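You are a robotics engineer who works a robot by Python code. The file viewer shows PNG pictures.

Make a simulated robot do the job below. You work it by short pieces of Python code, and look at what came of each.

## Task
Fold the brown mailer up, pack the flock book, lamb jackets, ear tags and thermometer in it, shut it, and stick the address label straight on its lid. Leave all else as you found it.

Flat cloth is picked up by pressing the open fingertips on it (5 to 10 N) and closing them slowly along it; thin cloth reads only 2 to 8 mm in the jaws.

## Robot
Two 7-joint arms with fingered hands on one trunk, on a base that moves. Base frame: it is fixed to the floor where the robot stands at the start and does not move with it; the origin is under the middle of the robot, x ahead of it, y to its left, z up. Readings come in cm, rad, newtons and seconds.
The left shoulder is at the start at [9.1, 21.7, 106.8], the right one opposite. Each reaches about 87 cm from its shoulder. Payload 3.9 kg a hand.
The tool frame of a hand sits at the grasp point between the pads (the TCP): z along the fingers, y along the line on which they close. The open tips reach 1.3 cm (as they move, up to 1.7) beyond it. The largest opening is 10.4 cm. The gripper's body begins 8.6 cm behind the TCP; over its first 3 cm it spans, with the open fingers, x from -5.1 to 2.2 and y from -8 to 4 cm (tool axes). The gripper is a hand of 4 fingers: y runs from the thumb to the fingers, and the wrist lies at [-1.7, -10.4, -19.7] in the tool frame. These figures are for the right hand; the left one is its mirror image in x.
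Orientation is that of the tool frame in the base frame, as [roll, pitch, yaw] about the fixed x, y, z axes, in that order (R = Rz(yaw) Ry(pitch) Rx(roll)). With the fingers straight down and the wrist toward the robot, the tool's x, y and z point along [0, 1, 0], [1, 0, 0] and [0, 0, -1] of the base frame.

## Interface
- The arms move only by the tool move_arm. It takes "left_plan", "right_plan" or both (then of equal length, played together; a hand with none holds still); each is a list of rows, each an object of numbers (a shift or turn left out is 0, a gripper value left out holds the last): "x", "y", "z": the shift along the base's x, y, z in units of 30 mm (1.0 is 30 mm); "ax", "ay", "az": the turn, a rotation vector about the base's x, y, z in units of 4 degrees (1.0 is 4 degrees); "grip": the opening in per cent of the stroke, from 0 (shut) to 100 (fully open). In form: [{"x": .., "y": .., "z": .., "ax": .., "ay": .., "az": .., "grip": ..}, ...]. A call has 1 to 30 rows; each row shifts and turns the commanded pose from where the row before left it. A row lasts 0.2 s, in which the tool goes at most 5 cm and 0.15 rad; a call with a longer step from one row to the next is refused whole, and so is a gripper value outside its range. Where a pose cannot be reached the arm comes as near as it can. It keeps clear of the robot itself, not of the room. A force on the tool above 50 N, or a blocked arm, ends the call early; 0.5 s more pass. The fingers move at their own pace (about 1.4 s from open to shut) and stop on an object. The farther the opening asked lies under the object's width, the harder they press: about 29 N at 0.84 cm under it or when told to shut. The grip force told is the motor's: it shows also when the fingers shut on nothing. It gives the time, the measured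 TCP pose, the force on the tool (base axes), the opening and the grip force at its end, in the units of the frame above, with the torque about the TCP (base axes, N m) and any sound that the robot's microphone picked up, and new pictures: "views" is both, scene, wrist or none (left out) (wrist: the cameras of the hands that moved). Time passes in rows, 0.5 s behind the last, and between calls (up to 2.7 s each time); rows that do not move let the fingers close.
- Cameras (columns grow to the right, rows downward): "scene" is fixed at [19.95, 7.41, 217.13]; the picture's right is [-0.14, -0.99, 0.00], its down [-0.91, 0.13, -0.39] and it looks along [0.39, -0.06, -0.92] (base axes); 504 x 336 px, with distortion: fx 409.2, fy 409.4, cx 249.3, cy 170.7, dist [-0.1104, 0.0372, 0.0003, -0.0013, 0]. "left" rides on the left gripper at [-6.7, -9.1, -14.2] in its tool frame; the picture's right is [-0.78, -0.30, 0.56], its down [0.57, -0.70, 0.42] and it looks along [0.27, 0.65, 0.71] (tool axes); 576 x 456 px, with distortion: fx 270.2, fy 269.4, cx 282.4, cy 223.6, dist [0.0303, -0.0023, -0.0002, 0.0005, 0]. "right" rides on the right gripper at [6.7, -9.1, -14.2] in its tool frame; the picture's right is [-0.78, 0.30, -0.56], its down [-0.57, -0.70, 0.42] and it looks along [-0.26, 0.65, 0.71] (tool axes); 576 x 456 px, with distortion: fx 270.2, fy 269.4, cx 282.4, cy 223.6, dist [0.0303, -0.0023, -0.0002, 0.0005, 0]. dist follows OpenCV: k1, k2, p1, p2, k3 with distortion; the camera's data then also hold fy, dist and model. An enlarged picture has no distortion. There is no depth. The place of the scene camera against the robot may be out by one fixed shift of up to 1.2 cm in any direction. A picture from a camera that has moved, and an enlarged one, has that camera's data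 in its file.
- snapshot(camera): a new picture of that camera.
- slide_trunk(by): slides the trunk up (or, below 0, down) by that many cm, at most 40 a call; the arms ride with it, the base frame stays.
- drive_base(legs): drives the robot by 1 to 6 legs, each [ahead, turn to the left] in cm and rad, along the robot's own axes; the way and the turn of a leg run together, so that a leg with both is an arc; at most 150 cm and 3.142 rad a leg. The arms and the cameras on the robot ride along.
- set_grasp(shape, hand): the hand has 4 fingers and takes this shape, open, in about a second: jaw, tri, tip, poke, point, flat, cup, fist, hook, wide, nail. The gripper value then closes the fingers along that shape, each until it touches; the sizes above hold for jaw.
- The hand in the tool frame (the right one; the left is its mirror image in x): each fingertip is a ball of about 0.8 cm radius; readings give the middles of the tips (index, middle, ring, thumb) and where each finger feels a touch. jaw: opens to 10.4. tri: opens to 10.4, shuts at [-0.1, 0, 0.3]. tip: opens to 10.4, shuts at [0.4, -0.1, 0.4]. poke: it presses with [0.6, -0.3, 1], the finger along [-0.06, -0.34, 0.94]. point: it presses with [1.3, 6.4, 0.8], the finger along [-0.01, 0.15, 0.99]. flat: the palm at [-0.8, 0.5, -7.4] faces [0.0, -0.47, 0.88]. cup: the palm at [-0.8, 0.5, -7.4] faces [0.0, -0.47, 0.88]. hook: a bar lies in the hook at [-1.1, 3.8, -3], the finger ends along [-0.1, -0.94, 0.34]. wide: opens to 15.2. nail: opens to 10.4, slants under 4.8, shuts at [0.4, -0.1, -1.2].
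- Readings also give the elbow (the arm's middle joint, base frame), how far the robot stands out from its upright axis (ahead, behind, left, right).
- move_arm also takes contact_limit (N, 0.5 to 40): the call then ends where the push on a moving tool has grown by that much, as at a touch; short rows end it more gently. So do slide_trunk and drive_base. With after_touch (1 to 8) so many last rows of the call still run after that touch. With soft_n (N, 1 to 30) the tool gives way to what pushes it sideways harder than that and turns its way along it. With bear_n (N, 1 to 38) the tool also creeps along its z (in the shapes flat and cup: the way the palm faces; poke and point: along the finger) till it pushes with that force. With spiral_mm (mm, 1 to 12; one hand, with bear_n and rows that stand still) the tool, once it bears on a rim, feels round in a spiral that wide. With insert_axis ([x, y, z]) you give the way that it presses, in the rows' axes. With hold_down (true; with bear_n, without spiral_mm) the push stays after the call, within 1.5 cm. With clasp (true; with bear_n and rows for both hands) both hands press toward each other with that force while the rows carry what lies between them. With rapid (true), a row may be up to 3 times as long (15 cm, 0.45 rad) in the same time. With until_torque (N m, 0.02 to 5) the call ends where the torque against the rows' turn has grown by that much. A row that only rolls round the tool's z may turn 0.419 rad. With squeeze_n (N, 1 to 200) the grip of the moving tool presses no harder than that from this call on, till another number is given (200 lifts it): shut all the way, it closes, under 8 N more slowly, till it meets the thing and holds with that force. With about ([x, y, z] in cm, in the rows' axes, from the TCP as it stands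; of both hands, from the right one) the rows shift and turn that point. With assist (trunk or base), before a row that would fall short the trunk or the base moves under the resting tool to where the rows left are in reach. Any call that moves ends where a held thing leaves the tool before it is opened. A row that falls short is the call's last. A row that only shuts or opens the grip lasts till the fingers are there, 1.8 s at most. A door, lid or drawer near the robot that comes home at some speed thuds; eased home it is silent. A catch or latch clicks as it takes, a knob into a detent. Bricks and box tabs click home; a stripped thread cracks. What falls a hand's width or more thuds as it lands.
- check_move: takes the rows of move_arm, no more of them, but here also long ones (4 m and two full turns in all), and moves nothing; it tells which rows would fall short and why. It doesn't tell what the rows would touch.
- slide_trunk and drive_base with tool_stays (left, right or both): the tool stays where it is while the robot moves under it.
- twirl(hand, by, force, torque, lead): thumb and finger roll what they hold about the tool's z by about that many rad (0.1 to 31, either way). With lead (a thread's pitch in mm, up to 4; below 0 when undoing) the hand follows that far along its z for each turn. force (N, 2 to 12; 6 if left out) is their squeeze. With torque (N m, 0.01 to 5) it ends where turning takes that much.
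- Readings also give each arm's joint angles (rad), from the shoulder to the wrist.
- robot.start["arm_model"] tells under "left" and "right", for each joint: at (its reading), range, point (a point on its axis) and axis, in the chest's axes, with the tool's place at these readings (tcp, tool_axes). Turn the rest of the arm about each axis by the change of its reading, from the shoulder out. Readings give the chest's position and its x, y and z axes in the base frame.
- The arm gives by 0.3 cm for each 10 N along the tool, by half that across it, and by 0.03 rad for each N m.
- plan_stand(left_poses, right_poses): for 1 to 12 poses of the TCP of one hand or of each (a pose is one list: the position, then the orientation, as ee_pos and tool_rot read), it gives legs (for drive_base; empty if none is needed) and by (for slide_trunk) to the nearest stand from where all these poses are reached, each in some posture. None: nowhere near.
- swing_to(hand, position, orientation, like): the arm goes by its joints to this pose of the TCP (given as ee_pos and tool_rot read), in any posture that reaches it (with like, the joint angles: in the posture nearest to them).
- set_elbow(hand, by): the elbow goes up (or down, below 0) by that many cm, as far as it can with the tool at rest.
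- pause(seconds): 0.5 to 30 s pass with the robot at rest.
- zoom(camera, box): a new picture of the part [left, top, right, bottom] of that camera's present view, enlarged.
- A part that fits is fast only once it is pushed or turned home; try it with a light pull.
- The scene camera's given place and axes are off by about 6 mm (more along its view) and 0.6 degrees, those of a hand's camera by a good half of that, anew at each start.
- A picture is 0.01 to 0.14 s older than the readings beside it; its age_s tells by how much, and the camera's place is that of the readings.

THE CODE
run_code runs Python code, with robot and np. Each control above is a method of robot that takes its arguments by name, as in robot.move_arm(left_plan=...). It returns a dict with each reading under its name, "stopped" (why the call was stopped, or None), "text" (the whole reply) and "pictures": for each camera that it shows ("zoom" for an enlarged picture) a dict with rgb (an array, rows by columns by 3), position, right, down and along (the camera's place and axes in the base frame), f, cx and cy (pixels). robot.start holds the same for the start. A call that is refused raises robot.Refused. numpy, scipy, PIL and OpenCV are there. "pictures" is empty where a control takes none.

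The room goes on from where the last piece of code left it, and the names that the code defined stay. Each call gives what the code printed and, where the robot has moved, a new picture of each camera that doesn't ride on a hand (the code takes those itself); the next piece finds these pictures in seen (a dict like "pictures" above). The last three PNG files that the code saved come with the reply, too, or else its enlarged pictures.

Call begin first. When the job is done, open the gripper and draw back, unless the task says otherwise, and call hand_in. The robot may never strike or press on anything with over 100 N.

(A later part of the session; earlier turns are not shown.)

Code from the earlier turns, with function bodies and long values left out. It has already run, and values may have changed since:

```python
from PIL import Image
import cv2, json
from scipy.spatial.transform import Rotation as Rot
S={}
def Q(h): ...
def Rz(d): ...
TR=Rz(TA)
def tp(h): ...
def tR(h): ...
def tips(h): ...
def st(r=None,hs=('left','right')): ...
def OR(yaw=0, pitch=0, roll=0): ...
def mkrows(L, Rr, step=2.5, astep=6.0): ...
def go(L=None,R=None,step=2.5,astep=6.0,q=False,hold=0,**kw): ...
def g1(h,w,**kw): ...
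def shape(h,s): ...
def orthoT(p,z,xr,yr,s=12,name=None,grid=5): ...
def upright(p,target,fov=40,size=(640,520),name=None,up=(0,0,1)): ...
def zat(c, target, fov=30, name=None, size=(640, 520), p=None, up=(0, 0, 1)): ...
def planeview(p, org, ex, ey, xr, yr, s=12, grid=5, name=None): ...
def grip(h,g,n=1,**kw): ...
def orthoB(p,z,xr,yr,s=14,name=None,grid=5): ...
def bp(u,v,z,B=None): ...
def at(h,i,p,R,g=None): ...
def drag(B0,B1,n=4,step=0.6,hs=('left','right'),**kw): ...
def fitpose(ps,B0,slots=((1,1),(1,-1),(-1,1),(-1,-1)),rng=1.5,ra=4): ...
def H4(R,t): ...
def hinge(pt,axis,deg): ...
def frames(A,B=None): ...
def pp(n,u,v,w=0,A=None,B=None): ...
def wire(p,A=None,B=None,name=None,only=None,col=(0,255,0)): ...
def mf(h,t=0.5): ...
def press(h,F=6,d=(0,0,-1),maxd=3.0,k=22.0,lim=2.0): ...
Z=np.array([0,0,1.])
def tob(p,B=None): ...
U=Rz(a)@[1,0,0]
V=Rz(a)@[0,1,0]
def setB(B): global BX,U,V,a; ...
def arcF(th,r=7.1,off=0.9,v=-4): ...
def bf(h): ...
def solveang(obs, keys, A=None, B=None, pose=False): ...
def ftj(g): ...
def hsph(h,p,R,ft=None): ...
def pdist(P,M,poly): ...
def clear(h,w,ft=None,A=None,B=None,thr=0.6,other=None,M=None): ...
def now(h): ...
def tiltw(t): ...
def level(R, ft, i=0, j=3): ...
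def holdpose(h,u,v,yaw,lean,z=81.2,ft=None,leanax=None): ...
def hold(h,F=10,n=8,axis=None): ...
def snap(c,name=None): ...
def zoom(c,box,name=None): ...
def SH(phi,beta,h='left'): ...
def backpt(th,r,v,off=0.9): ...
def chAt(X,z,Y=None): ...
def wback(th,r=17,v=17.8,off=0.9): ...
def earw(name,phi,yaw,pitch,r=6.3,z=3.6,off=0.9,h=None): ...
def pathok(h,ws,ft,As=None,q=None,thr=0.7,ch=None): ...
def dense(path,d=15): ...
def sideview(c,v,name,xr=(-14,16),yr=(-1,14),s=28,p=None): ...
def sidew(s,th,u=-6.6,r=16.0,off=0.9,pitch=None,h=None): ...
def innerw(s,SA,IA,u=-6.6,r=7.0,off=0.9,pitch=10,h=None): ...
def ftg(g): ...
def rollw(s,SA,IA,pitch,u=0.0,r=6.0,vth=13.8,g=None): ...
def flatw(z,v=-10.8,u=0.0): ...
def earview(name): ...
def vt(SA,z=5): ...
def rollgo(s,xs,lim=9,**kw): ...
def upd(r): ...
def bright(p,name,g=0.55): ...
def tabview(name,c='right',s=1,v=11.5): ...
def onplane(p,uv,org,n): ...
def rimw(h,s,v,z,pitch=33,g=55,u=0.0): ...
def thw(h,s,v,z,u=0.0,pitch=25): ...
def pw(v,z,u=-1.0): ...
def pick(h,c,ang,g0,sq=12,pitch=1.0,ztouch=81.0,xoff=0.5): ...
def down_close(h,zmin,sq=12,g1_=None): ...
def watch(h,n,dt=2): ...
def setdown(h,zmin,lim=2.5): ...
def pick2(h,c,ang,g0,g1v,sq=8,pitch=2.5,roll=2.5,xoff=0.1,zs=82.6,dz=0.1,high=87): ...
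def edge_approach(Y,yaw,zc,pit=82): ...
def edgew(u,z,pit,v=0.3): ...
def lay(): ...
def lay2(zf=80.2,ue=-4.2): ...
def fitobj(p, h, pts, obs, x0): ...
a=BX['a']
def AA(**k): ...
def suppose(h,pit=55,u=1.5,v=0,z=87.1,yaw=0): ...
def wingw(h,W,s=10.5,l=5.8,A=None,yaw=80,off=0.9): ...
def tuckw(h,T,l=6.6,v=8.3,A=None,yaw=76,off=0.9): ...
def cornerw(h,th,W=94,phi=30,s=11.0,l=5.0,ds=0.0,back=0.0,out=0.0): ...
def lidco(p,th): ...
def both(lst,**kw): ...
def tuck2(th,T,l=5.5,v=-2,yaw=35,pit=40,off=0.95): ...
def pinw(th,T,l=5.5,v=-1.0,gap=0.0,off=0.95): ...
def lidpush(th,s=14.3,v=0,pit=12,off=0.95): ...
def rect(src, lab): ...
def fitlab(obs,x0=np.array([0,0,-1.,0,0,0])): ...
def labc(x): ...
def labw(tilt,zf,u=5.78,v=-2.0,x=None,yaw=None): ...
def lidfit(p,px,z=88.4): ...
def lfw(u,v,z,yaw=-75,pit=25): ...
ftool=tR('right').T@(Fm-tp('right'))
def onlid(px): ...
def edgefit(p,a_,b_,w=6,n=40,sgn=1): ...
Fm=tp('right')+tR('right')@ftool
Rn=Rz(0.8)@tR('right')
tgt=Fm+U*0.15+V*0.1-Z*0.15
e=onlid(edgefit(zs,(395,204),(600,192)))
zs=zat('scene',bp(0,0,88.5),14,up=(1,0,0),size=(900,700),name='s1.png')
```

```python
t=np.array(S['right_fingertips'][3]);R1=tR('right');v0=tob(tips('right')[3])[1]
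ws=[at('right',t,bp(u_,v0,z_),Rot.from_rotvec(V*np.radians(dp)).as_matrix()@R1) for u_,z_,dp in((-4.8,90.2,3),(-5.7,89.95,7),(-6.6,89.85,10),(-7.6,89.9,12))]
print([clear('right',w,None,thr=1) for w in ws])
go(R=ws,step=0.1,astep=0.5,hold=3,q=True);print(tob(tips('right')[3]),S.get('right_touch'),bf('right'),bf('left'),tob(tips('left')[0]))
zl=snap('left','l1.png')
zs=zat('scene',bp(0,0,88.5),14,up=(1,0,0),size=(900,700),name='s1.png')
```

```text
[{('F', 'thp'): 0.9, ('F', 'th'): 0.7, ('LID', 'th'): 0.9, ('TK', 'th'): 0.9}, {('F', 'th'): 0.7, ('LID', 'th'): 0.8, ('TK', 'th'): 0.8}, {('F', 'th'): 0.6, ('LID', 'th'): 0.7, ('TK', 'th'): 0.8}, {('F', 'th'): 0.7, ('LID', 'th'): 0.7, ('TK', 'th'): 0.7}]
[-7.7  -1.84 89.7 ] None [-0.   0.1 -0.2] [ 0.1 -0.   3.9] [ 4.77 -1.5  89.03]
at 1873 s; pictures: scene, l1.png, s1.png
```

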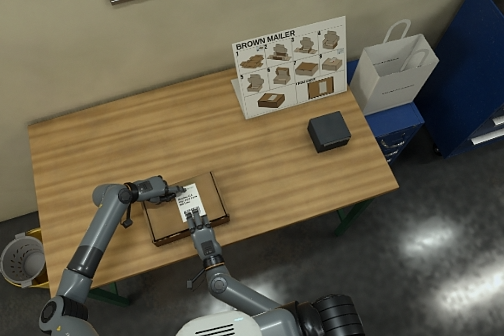

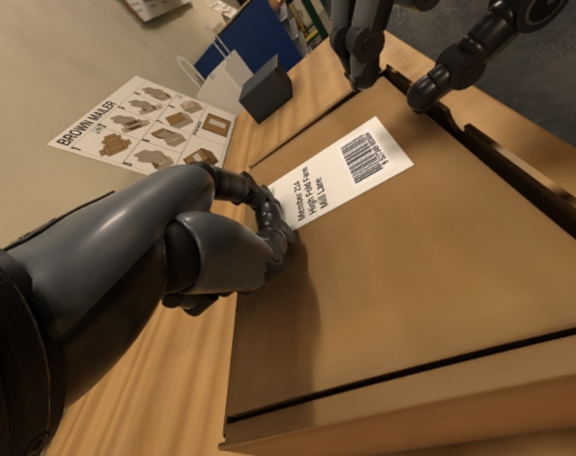

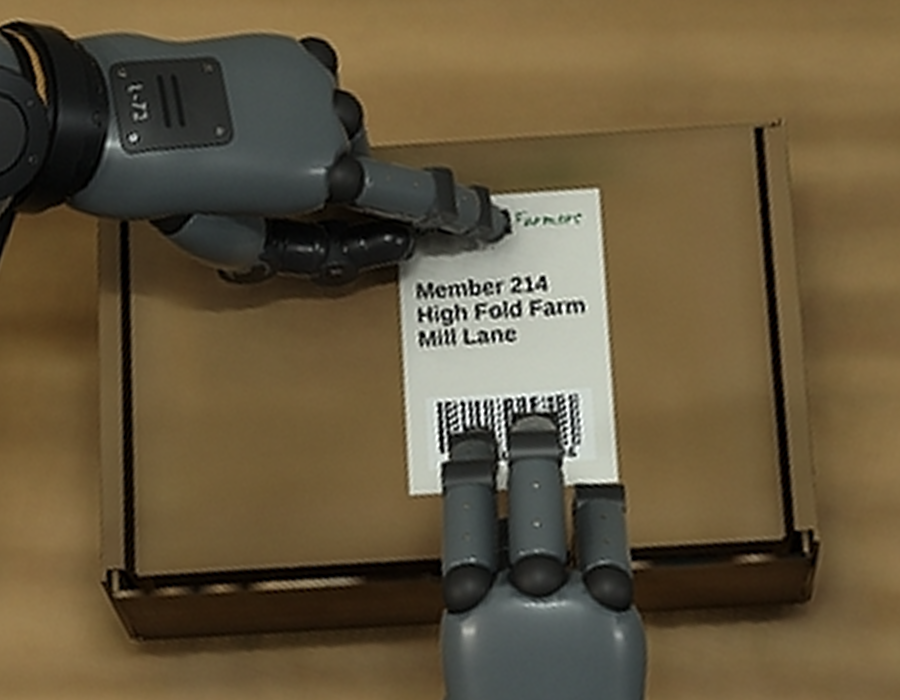

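```python
ws=[(tp('right')+Z*3-U*1.5,tR('right')),(bp(-9,-10,97),OR(a+15,45)),(bp(-6,-22,98),OR(a+30,35))]
print(robot.check_move(right_plan=mkrows(None,ws,3,8)['right'])['text'].split('\n')[0])
go(R=ws,step=1,astep=3,hold=1);print(Q('right'))
zs=zat('scene',bp(0,0,88.5),14,up=(1,0,0),size=(900,700),name='s1.png')
def ang(e): d=e[1]-e[0];return round(float((np.degrees(np.arctan2(d[1],d[0]))+45)%90-45),2)
for n,(p_,q_) in dict(left=((400,280),(409,494)),right=((598,188),(620,483)),near=((409,494),(620,483))).items():
    e=onlid(edgefit(zs,p_,q_));print(n,e.tolist(),ang(e))
```

```text
every row is in reach
  | left_touch: [[-1.35, 6.14, 0.55], -, -, -]
R p [ 42.33 -20.05  98.12] rpy [ -0. -35.  31.] F [-0.   0.5 -0.3] open 2.75 gF 0.0 qm 0.05(j5)
[ 0.02  1.52 -0.49  2.27  2.82  0.23 -1.53]
left [[2.743196487426758, 1.7626783847808838], [-5.626040935516357, 1.7227104902267456]] 0.27
right [[5.959576606750488, -5.8494720458984375], [-5.659127235412598, -5.890568733215332]] 0.2
near [[-5.643754482269287, 1.720263957977295], [-5.6030049324035645, -5.962732791900635]] 0.3
at 1879 s; pictures: scene, s1.png
```

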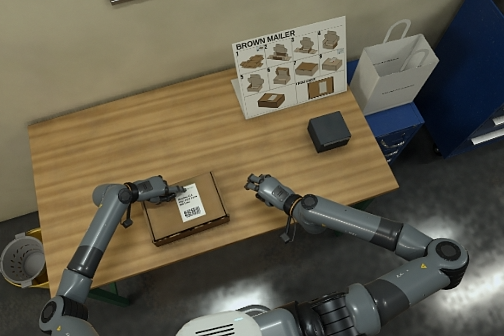

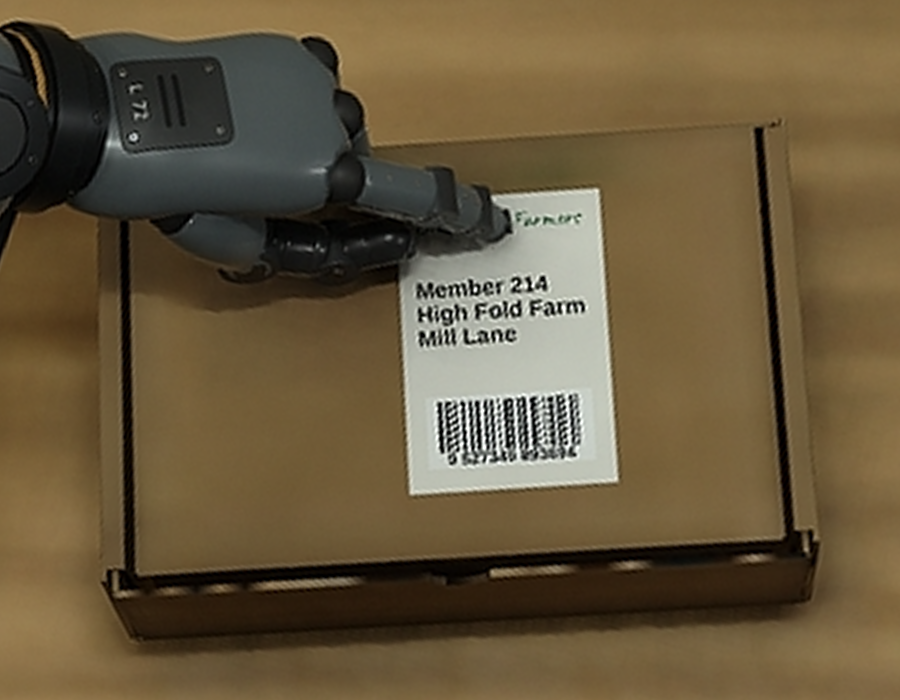

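```python
go(L=[(tp('left')+Z*1.0,)],step=0.2,q=True);go(L=[(tp('left')+Z*3.5,)],step=1,q=True)
go(L=[(tp('left')+Z*3,)],step=1.5,q=True)
shape('left','poke');tP=np.array(S['left_fingertips'][0]);print(S['left_fingertips'])
lc=np.array([0.3,-1.95]);Rp=OR(a-50,15)
def labpt(du,dv,z): return bp(*lc,z)+Rz(a+1.3)@np.array([du,dv,0.])
def pw(du,dv,z): return at('left',tP,labpt(du,dv,z),Rp)
print(clear('left',pw(0,0,89.2),None,thr=3,other=now('right')))
go(L=[pw(0,0,95),pw(0,0,90.3)],step=1,astep=4,q=True,hold=1)
def dab(du,dv,F=8,n=5):
    go(L=[pw(du,dv,90.2)],step=0.8,q=True,hold=1)
    go(L=[pw(du,dv,88.6)],step=0.25,q=True,contact_limit=3) if False else setdown('left',tp('left')[2]-1.8,lim=2.5)
    r=upd(robot.move_arm(left_plan=[{'x':0.0}]*n,bear_n=F,insert_axis=[0,0,-1.0]));print('  ',(du,dv),tob(tips('left')[0]),bf('left'))
    go(L=[(tp('left')+Z*1.4,)],step=0.4,q=True)
dab(0,0,8,8)
zs=zat('scene',bp(0,0,88.5),14,up=(1,0,0),size=(900,700),name='s1.png')
```

```text
[[-0.61, -0.32, 0.21], [1.09, -0.33, -4.08], [3.0, -0.7, -5.0], [-1.71, 0.22, -3.4]]
{('LID', 'f0'): -0.0, ('hand', 'f0p', 'f0'): 16.2}
down [49.01  0.26 89.42] [-0.53 -0.11  0.7 ] stopped in row 8 (left hand): the force on the tool changed by as much as was asked; the commanded pose now lies on the row's line, as far along as the tool got
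   (0, 0) [ 0.59 -2.3  89.13] [-0.1  1.3  6.8]
at 1892 s; pictures: scene, s1.png
```

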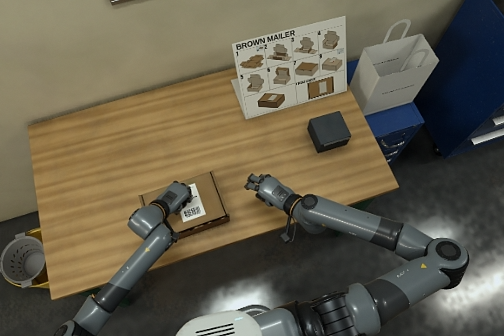

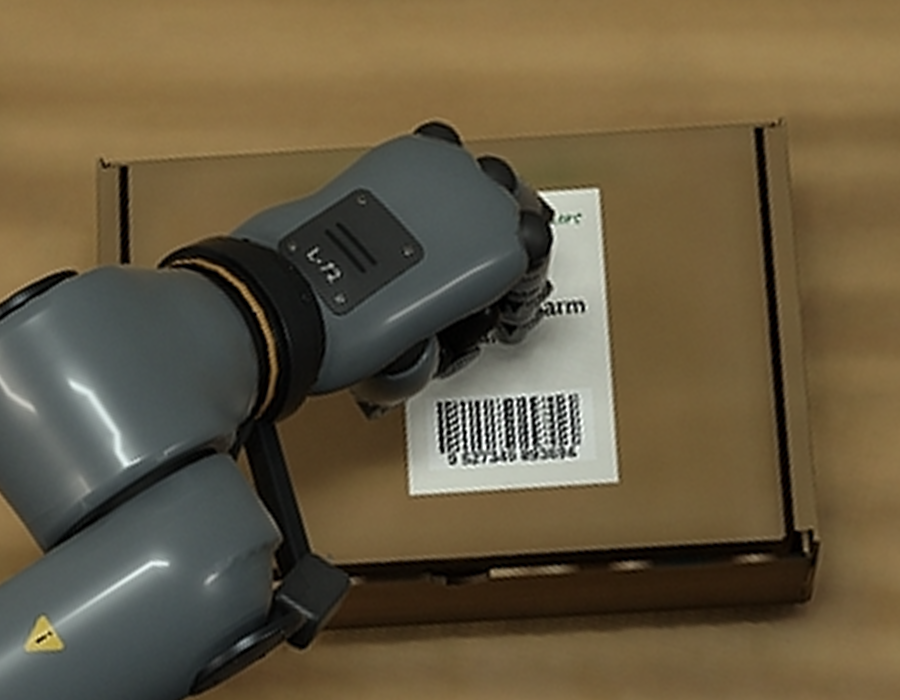

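```python
lc=np.array([0.1,-1.7])
for i,du in enumerate((4.8,2.4,0,-2.4,-4.8)):
    for dv in ((2.7,0,-2.7) if i%2==0 else (-2.7,0,2.7)):
        dab(du,dv,10,7)
go(L=[(tp('left')+Z*3,),(bp(0,10,96),Rp)],step=1,q=True,hold=1)
zs=zat('scene',bp(0,0,88.5),14,up=(1,0,0),size=(900,700),name='s1.png')
pl=snap('left','l0.png')
```

```text
down [53.42  3.23 89.7 ] [0.07 0.39 0.6 ] stopped in row 7 (left hand): the force on the tool changed by as much as was asked; the commanded pose now lies on the row's line, as far along as the tool got
   (4.8, 2.7) [ 5.09  0.82 89.27] [0.9 1.  8. ]
down [53.24  0.72 89.66] [-0.28  0.15  1.1 ] stopped in row 8 (left hand): the force on the tool changed by as much as was asked; the commanded pose now lies on the row's line, as far along as the tool got
   (4.8, 0) [ 4.79 -1.76 89.37] [ 1.2 -0.7  7.8]
down [53.59 -1.98 89.56] [ 0.04  0.81 -0.3 ] stopped in row 7 (left hand): the force on the tool changed by as much as was asked; the commanded pose now lies on the row's line, as far along as the tool got
   (4.8, -2.7) [ 5.08 -4.79 89.27] [1.1 0.2 8.8]
down [51.11 -2.15 89.49] [ 0.36 -0.27  1.  ] stopped in row 7 (left hand): the force on the tool changed by as much as was asked; the commanded pose now lies on the row's line, as far along as the tool got
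   (2.4, -2.7) [ 2.58 -4.4  89.12] [-1.   1.7  8. ]
down [51.05  0.64 89.53] [-0.04  0.92  1.7 ] stopped in row 8 (left hand): the force on the tool changed by as much as was asked; the commanded pose now lies on the row's line, as far along as the tool got
   (2.4, 0) [ 2.48 -1.91 89.16] [ 0.2 -0.   8.6]
down [50.97  3.49 89.55] [-0.59  0.1   1.1 ] stopped in row 8 (left hand): the force on the tool changed by as much as was asked; the commanded pose now lies on the row's line, as far along as the tool got
   (2.4, 2.7) [ 2.58  0.76 89.21] [-0.3  0.9  8.2]
down [48.59  3.34 89.47] [-1.01  0.58  1.8 ] stopped in row 8 (left hand): the force on the tool changed by as much as was asked; the commanded pose now lies on the row's line, as far along as the tool got
   (0, 2.7) [ 0.14  0.82 89.07] [-0.4  1.4  8.4]
down [48.67  0.71 89.47] [ 0.84  0.16 -0.1 ] stopped in row 7 (left hand): the force on the tool changed by as much as was asked; the commanded pose now lies on the row's line, as far along as the tool got
   (0, 0) [ 0.23 -2.09 89.07] [0.  1.  8.4]
down [48.82 -2.18 89.54] [-0.48  0.19 -0.3 ] stopped in row 8 (left hand): the force on the tool changed by as much as was asked; the commanded pose now lies on the row's line, as far along as the tool got
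   (0, -2.7) [ 0.5  -4.84 89.05] [1.2 1.  8.3]
down [46.53 -2.23 89.4 ] [ 0.79 -0.14  0.6 ] stopped in row 8 (left hand): the force on the tool changed by as much as was asked; the commanded pose now lies on the row's line, as far along as the tool got
   (-2.4, -2.7) [-1.91 -4.84 88.97] [0.2 0.9 8.7]
down [46.21  0.46 89.42] [-0.6   0.61  0.4 ] stopped in row 9 (left hand): the force on the tool changed by as much as was asked; the commanded pose now lies on the row's line, as far along as the tool got
   (-2.4, 0) [-2.15 -2.14 89.02] [ 0.8 -0.5  8.4]
down [46.17  3.07 89.33] [-0.32 -0.65  1.4 ] stopped in row 9 (left hand): the force on the tool changed by as much as was asked; the commanded pose now lies on the row's line, as far along as the tool got
   (-2.4, 2.7) [-2.18  0.47 89.09] [-0.4  1.4  8.6]
down [43.91  3.09 89.26] [0.25 0.26 0.5 ] stopped in row 9 (left hand): the force on the tool changed by as much as was asked; the commanded pose now lies on the row's line, as far along as the tool got
   (-4.8, 2.7) [-4.49  0.66 88.89] [-0.4 -0.3  8.2]
down [43.88  0.29 89.27] [0.22 0.67 2.  ] stopped in row 9 (left hand): the force on the tool changed by as much as was asked; the commanded pose now lies on the row's line, as far along as the tool got
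   (-4.8, 0) [-4.75 -2.22 89.07] [-0.2  0.1  8.4]
down [44.07 -2.42 89.31] [-0.27 -0.36  0.6 ] stopped in row 9 (left hand): the force on the tool changed by as much as was asked; the commanded pose now lies on the row's line, as far along as the tool got
   (-4.8, -2.7) [-4.29 -4.84 89.01] [-0.5  0.9  8.1]
at 1992 s; pictures: scene, s1.png, l0.png
```

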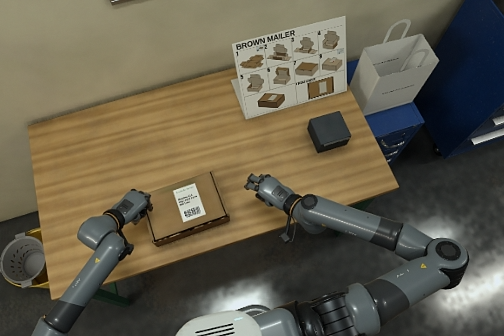

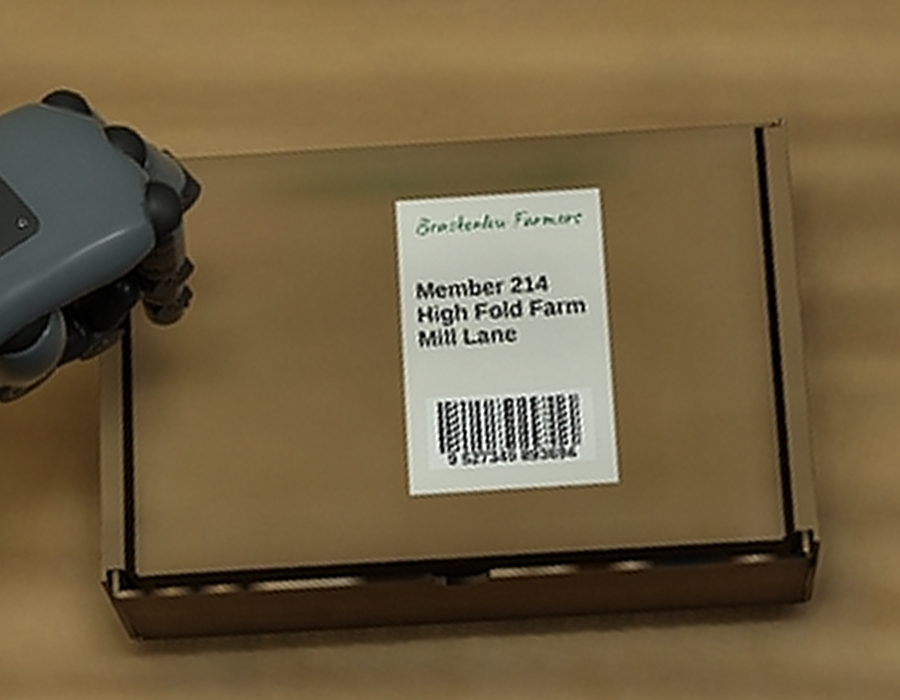

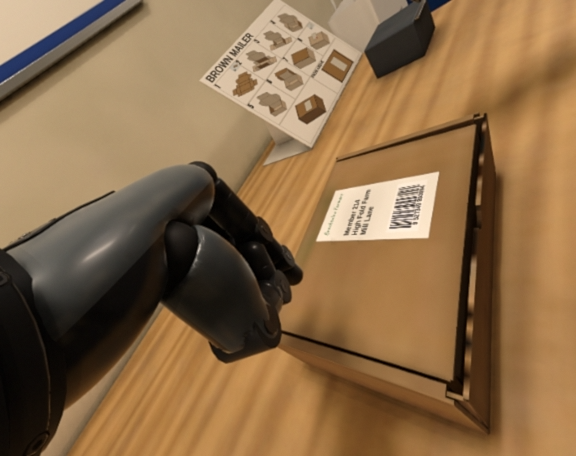

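```python
def labmeas(name='s1.png'):
    zs=zat('scene',bp(0,0,88.5),14,up=(1,0,0),size=(900,700),name=name)
    for n,(p_,q_) in dict(right=((598,188),(620,483)),near=((409,494),(620,483)),lidR=((754,127),(786,537)),lidF=((520,552),(786,537))).items():
        e=onlid(edgefit(zs,p_,q_,w=4 if n[0:3]=='lid' else 10));print(n,e.round(2).tolist(),ang(e))
    return zs
labmeas(None)
go(L=[pw(0,0,95),pw(0,0,90.2)],step=1,q=True,hold=1);setdown('left',tp('left')[2]-1.8,lim=2.5)
d=TR@(U*0.2)/3
for k in range(2):
    r=upd(robot.move_arm(left_plan=[{'x':0.0}]*4+[dict(x=float(d[0]),y=float(d[1]))]*2+[{'x':0.0}]*2,bear_n=4,insert_axis=[0,0,-1.0]));print(tob(tips('left')[0]),bf('left'))
go(L=[(tp('left')+Z*1.4,)],step=0.4,q=True);go(L=[(tp('left')+Z*3,),(bp(0,10,96),Rp)],step=1,q=True,hold=1)
zs=labmeas()
```

```text
right [[5.960000038146973, -5.860000133514404], [-5.659999847412109, -5.900000095367432]] 0.2
near [[-5.650000095367432, 1.7200000286102295], [-5.599999904632568, -5.960000038146973]] 0.38
lidR [[8.050000190734863, -11.789999961853027], [-8.050000190734863, -11.760000228881836]] -0.1
lidF [[-8.109999656677246, -2.2100000381469727], [-8.109999656677246, -11.800000190734863]] 0.0
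down [48.71  0.55 89.43] [0.72 0.08 1.  ] stopped in row 7 (left hand): the force on the tool changed by as much as was asked; the commanded pose now lies on the row's line, as far along as the tool got
[ 0.64 -2.14 89.26] [-1.7  0.2  3.2]
[ 0.95 -2.12 89.2 ] [-2.2  0.1  4.6]
right [[5.960000038146973, -5.860000133514404], [-5.659999847412109, -5.900000095367432]] 0.19
near [[-5.650000095367432, 1.7200000286102295], [-5.599999904632568, -5.960000038146973]] 0.35
lidR [[8.050000190734863, -11.789999961853027], [-8.050000190734863, -11.760000228881836]] -0.11
lidF [[-8.109999656677246, -2.2100000381469727], [-8.109999656677246, -11.800000190734863]] 0.01
at 2006 s; pictures: scene, s1.png
```

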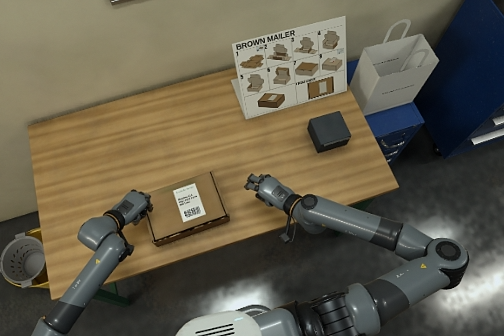

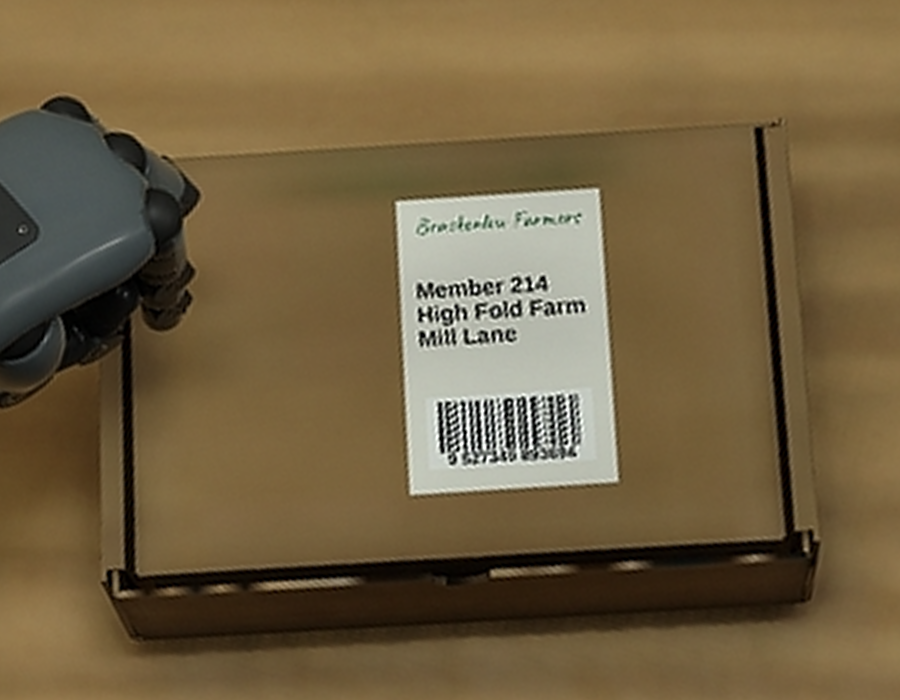

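```python
go(L=[pw(0,0,94)],step=1,q=True)
for dv,sg in ((2.5,1),(0,-1),(-2.5,1)):
    go(L=[pw(-4.9*sg,dv,91.0),pw(-4.9*sg,dv,90.2)],step=1,q=True,hold=1);setdown('left',tp('left')[2]-1.8,lim=2.5)
    d=TR@(Rz(a+1.3)@np.array([0.48*sg,0,0]))/3
    r=upd(robot.move_arm(left_plan=[{'x':0.0}]*4+[dict(x=float(d[0]),y=float(d[1]))]*20+[{'x':0.0}]*2,bear_n=5,insert_axis=[0,0,-1.0]));print(r['stopped'],tob(tips('left')[0]),bf('left'))
    go(L=[(tp('left')+Z*1.6,)],step=0.4,q=True)
go(L=[(tp('left')+Z*3,),(bp(0,12,97),Rp)],step=1,q=True,hold=1)
zs=labmeas()
```

```text
down [43.69  2.85 89.28] [0.12 0.08 0.3 ] stopped in row 8 (left hand): the force on the tool changed by as much as was asked; the commanded pose now lies on the row's line, as far along as the tool got
None [ 4.82  0.54 89.2 ] [-2.5  0.1  5.6]
down [53.62  0.84 89.66] [-0.06  0.21  0.1 ] stopped in row 7 (left hand): the force on the tool changed by as much as was asked; the commanded pose now lies on the row's line, as far along as the tool got
None [-4.35 -2.15 88.89] [1.5 0.  5. ]
down [43.9  -2.09 89.42] [ 0.26 -0.25  0.7 ] stopped in row 8 (left hand): the force on the tool changed by as much as was asked; the commanded pose now lies on the row's line, as far along as the tool got
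None [ 4.4  -3.74 89.45] [-2.2  0.3  5.7]
right [[5.960000038146973, -5.860000133514404], [-5.659999847412109, -5.900000095367432]] 0.21
near [[-5.639999866485596, 1.7200000286102295], [-5.590000152587891, -5.960000038146973]] 0.37
lidR [[8.050000190734863, -11.789999961853027], [-8.050000190734863, -11.760000228881836]] -0.11
lidF [[-8.109999656677246, -2.2100000381469727], [-8.100000381469727, -11.800000190734863]] 0.02
at 2043 s; pictures: scene, s1.png
```

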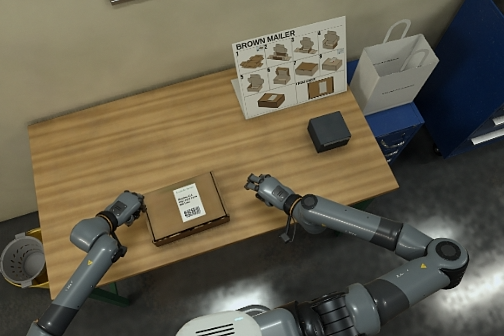

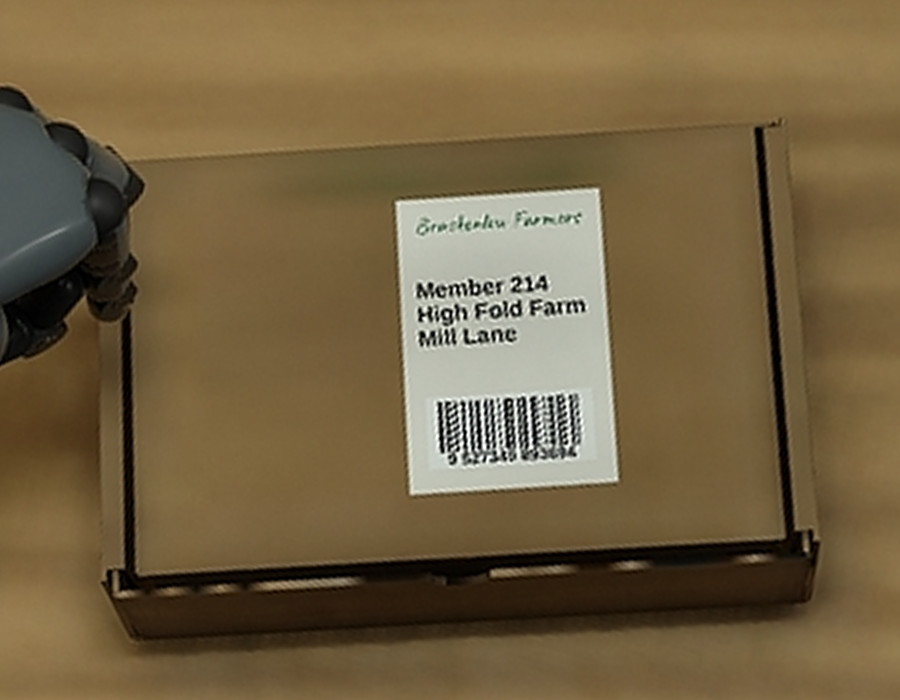

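```python
go(L=[(bp(-3,26,98),OR(a-65,25))],step=2,q=True)
shape('left','jaw');grip('left',100,squeeze_n=200)
zl=zat('left',bp(0,0,87),45,'l1.png',size=(800,600))
wr=[(bp(-6,-32,101),OR(a+25,35))];wl=[(bp(-6,36,102),OR(a-45,20))]
rows=mkrows(wl,wr,3,8);print(robot.check_move(left_plan=rows['left'],right_plan=rows['right'])['text'].split('\n')[:2])
go(L=wl,R=wr,step=2)
shape('right','jaw');grip('right',100,squeeze_n=200)
r=upd(robot.drive_base(legs=[[-12,0.0]]));st(r)
mf('left',20)
zs=labmeas()
p0=np.asarray(robot.start['pictures']['scene']['rgb']).astype(np.uint8);p1_=np.asarray(snap('scene')['rgb']).astype(np.uint8)
Image.fromarray(np.vstack([cv2.resize(p0,None,fx=1.7,fy=1.7,interpolation=cv2.INTER_CUBIC),cv2.resize(p1_,None,fx=1.7,fy=1.7,interpolation=cv2.INTER_CUBIC)])).save('cmp.png')
```

```text
['every row is in reach', 'left fingertips at the last pose, as now bent (base frame): [[54.6, 51.6, 103.5], [56.3, 53.3, 103.7], [57.6, 55.3, 104.0], [46.2, 58.7, 99.9]]']
L p [ 41.21  38.   101.98] rpy [ -0. -20. -44.] F [ 1.  -0.6 -0.3] open 9.5 gF 0.1 qm 0.55(j4)
R p [ 42.74 -30.1  101.  ] rpy [ -0. -35.  26.] F [-0.7  0.3 -0.8] open 2.75 gF 0.0 qm 0.25(j4)
L p [ 29.35  37.97 102.11] rpy [ -0. -20. -44.] F [ 1.1  0.3 -0.1] open 9.51 gF 0.0 qm 0.55(j4)
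R p [ 30.8  -30.13 100.87] rpy [ -0. -35.  26.] F [-0.7 -0.9  0. ] open 10.36 gF 0.2 qm 0.25(j4)
right [[5.960000038146973, -5.860000133514404], [-5.659999847412109, -5.900000095367432]] 0.21
near [[-5.639999866485596, 1.7200000286102295], [-5.590000152587891, -5.960000038146973]] 0.37
lidR [[8.050000190734863, -11.789999961853027], [-8.050000190734863, -11.760000228881836]] -0.11
lidF [[-8.109999656677246, -2.2100000381469727], [-8.100000381469727, -11.800000190734863]] 0.04
at 2078 s; pictures: scene, l1.png, s1.png, cmp.png
```

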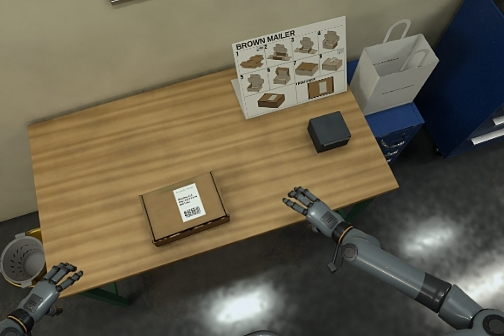

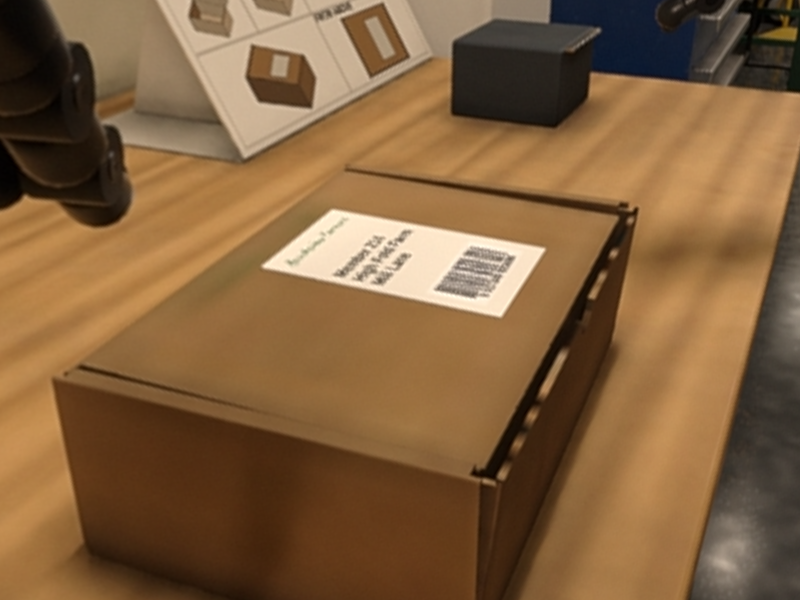

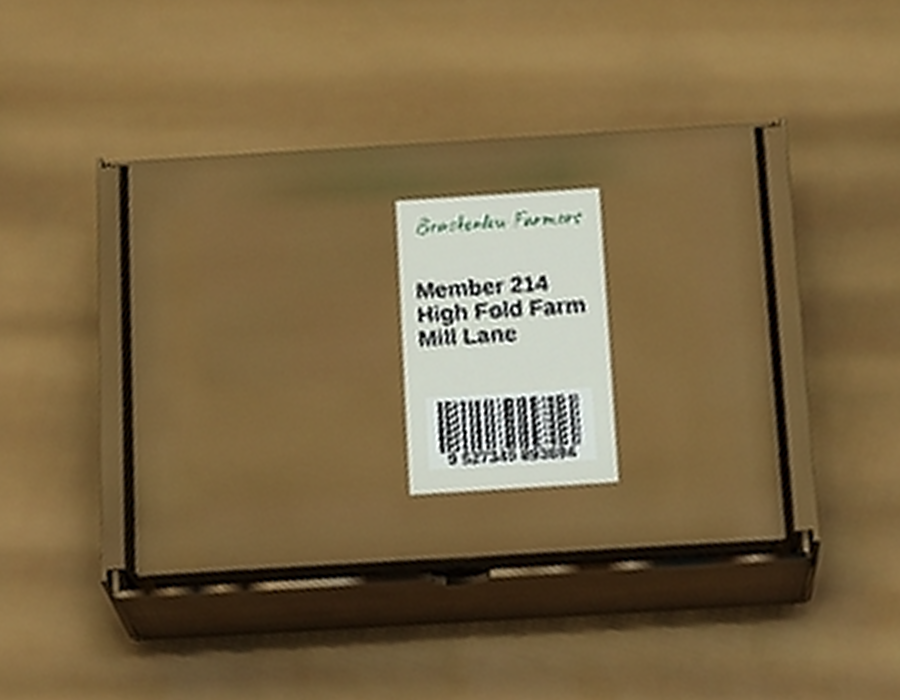

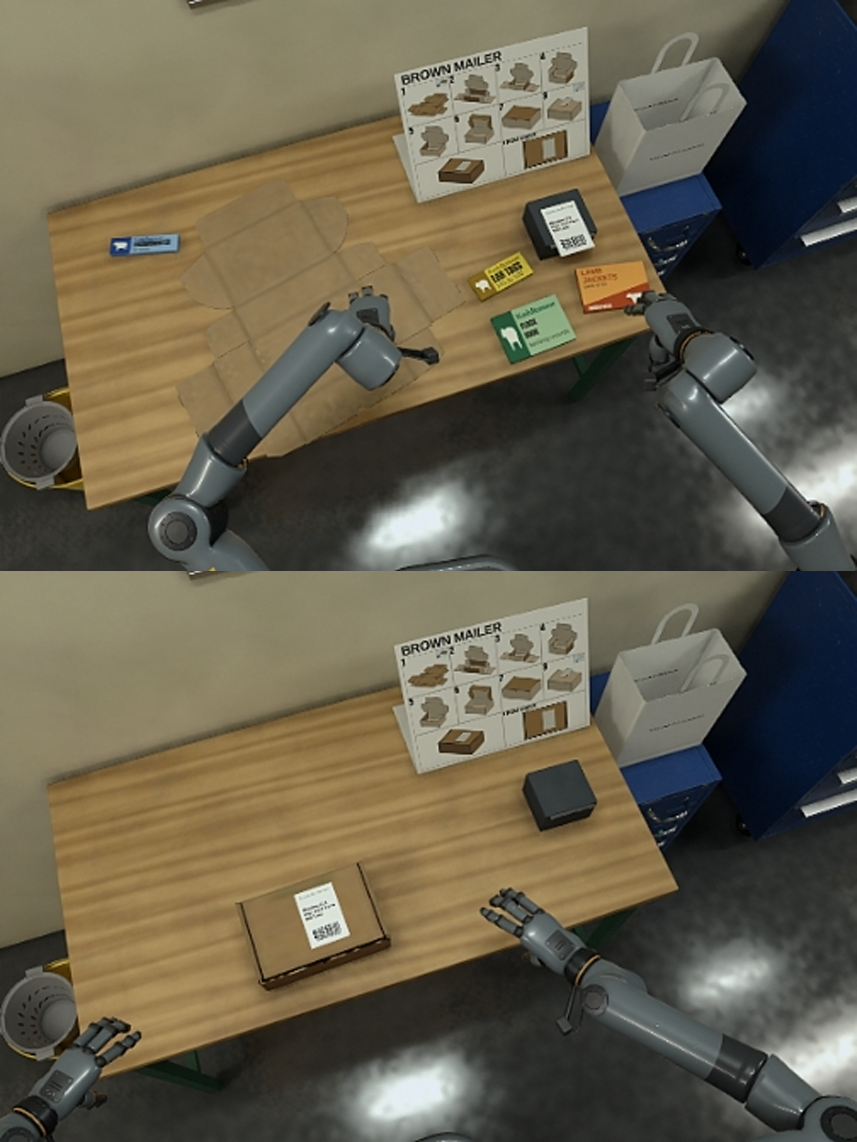

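Request:
hand_in()

```text
Handed in.
```

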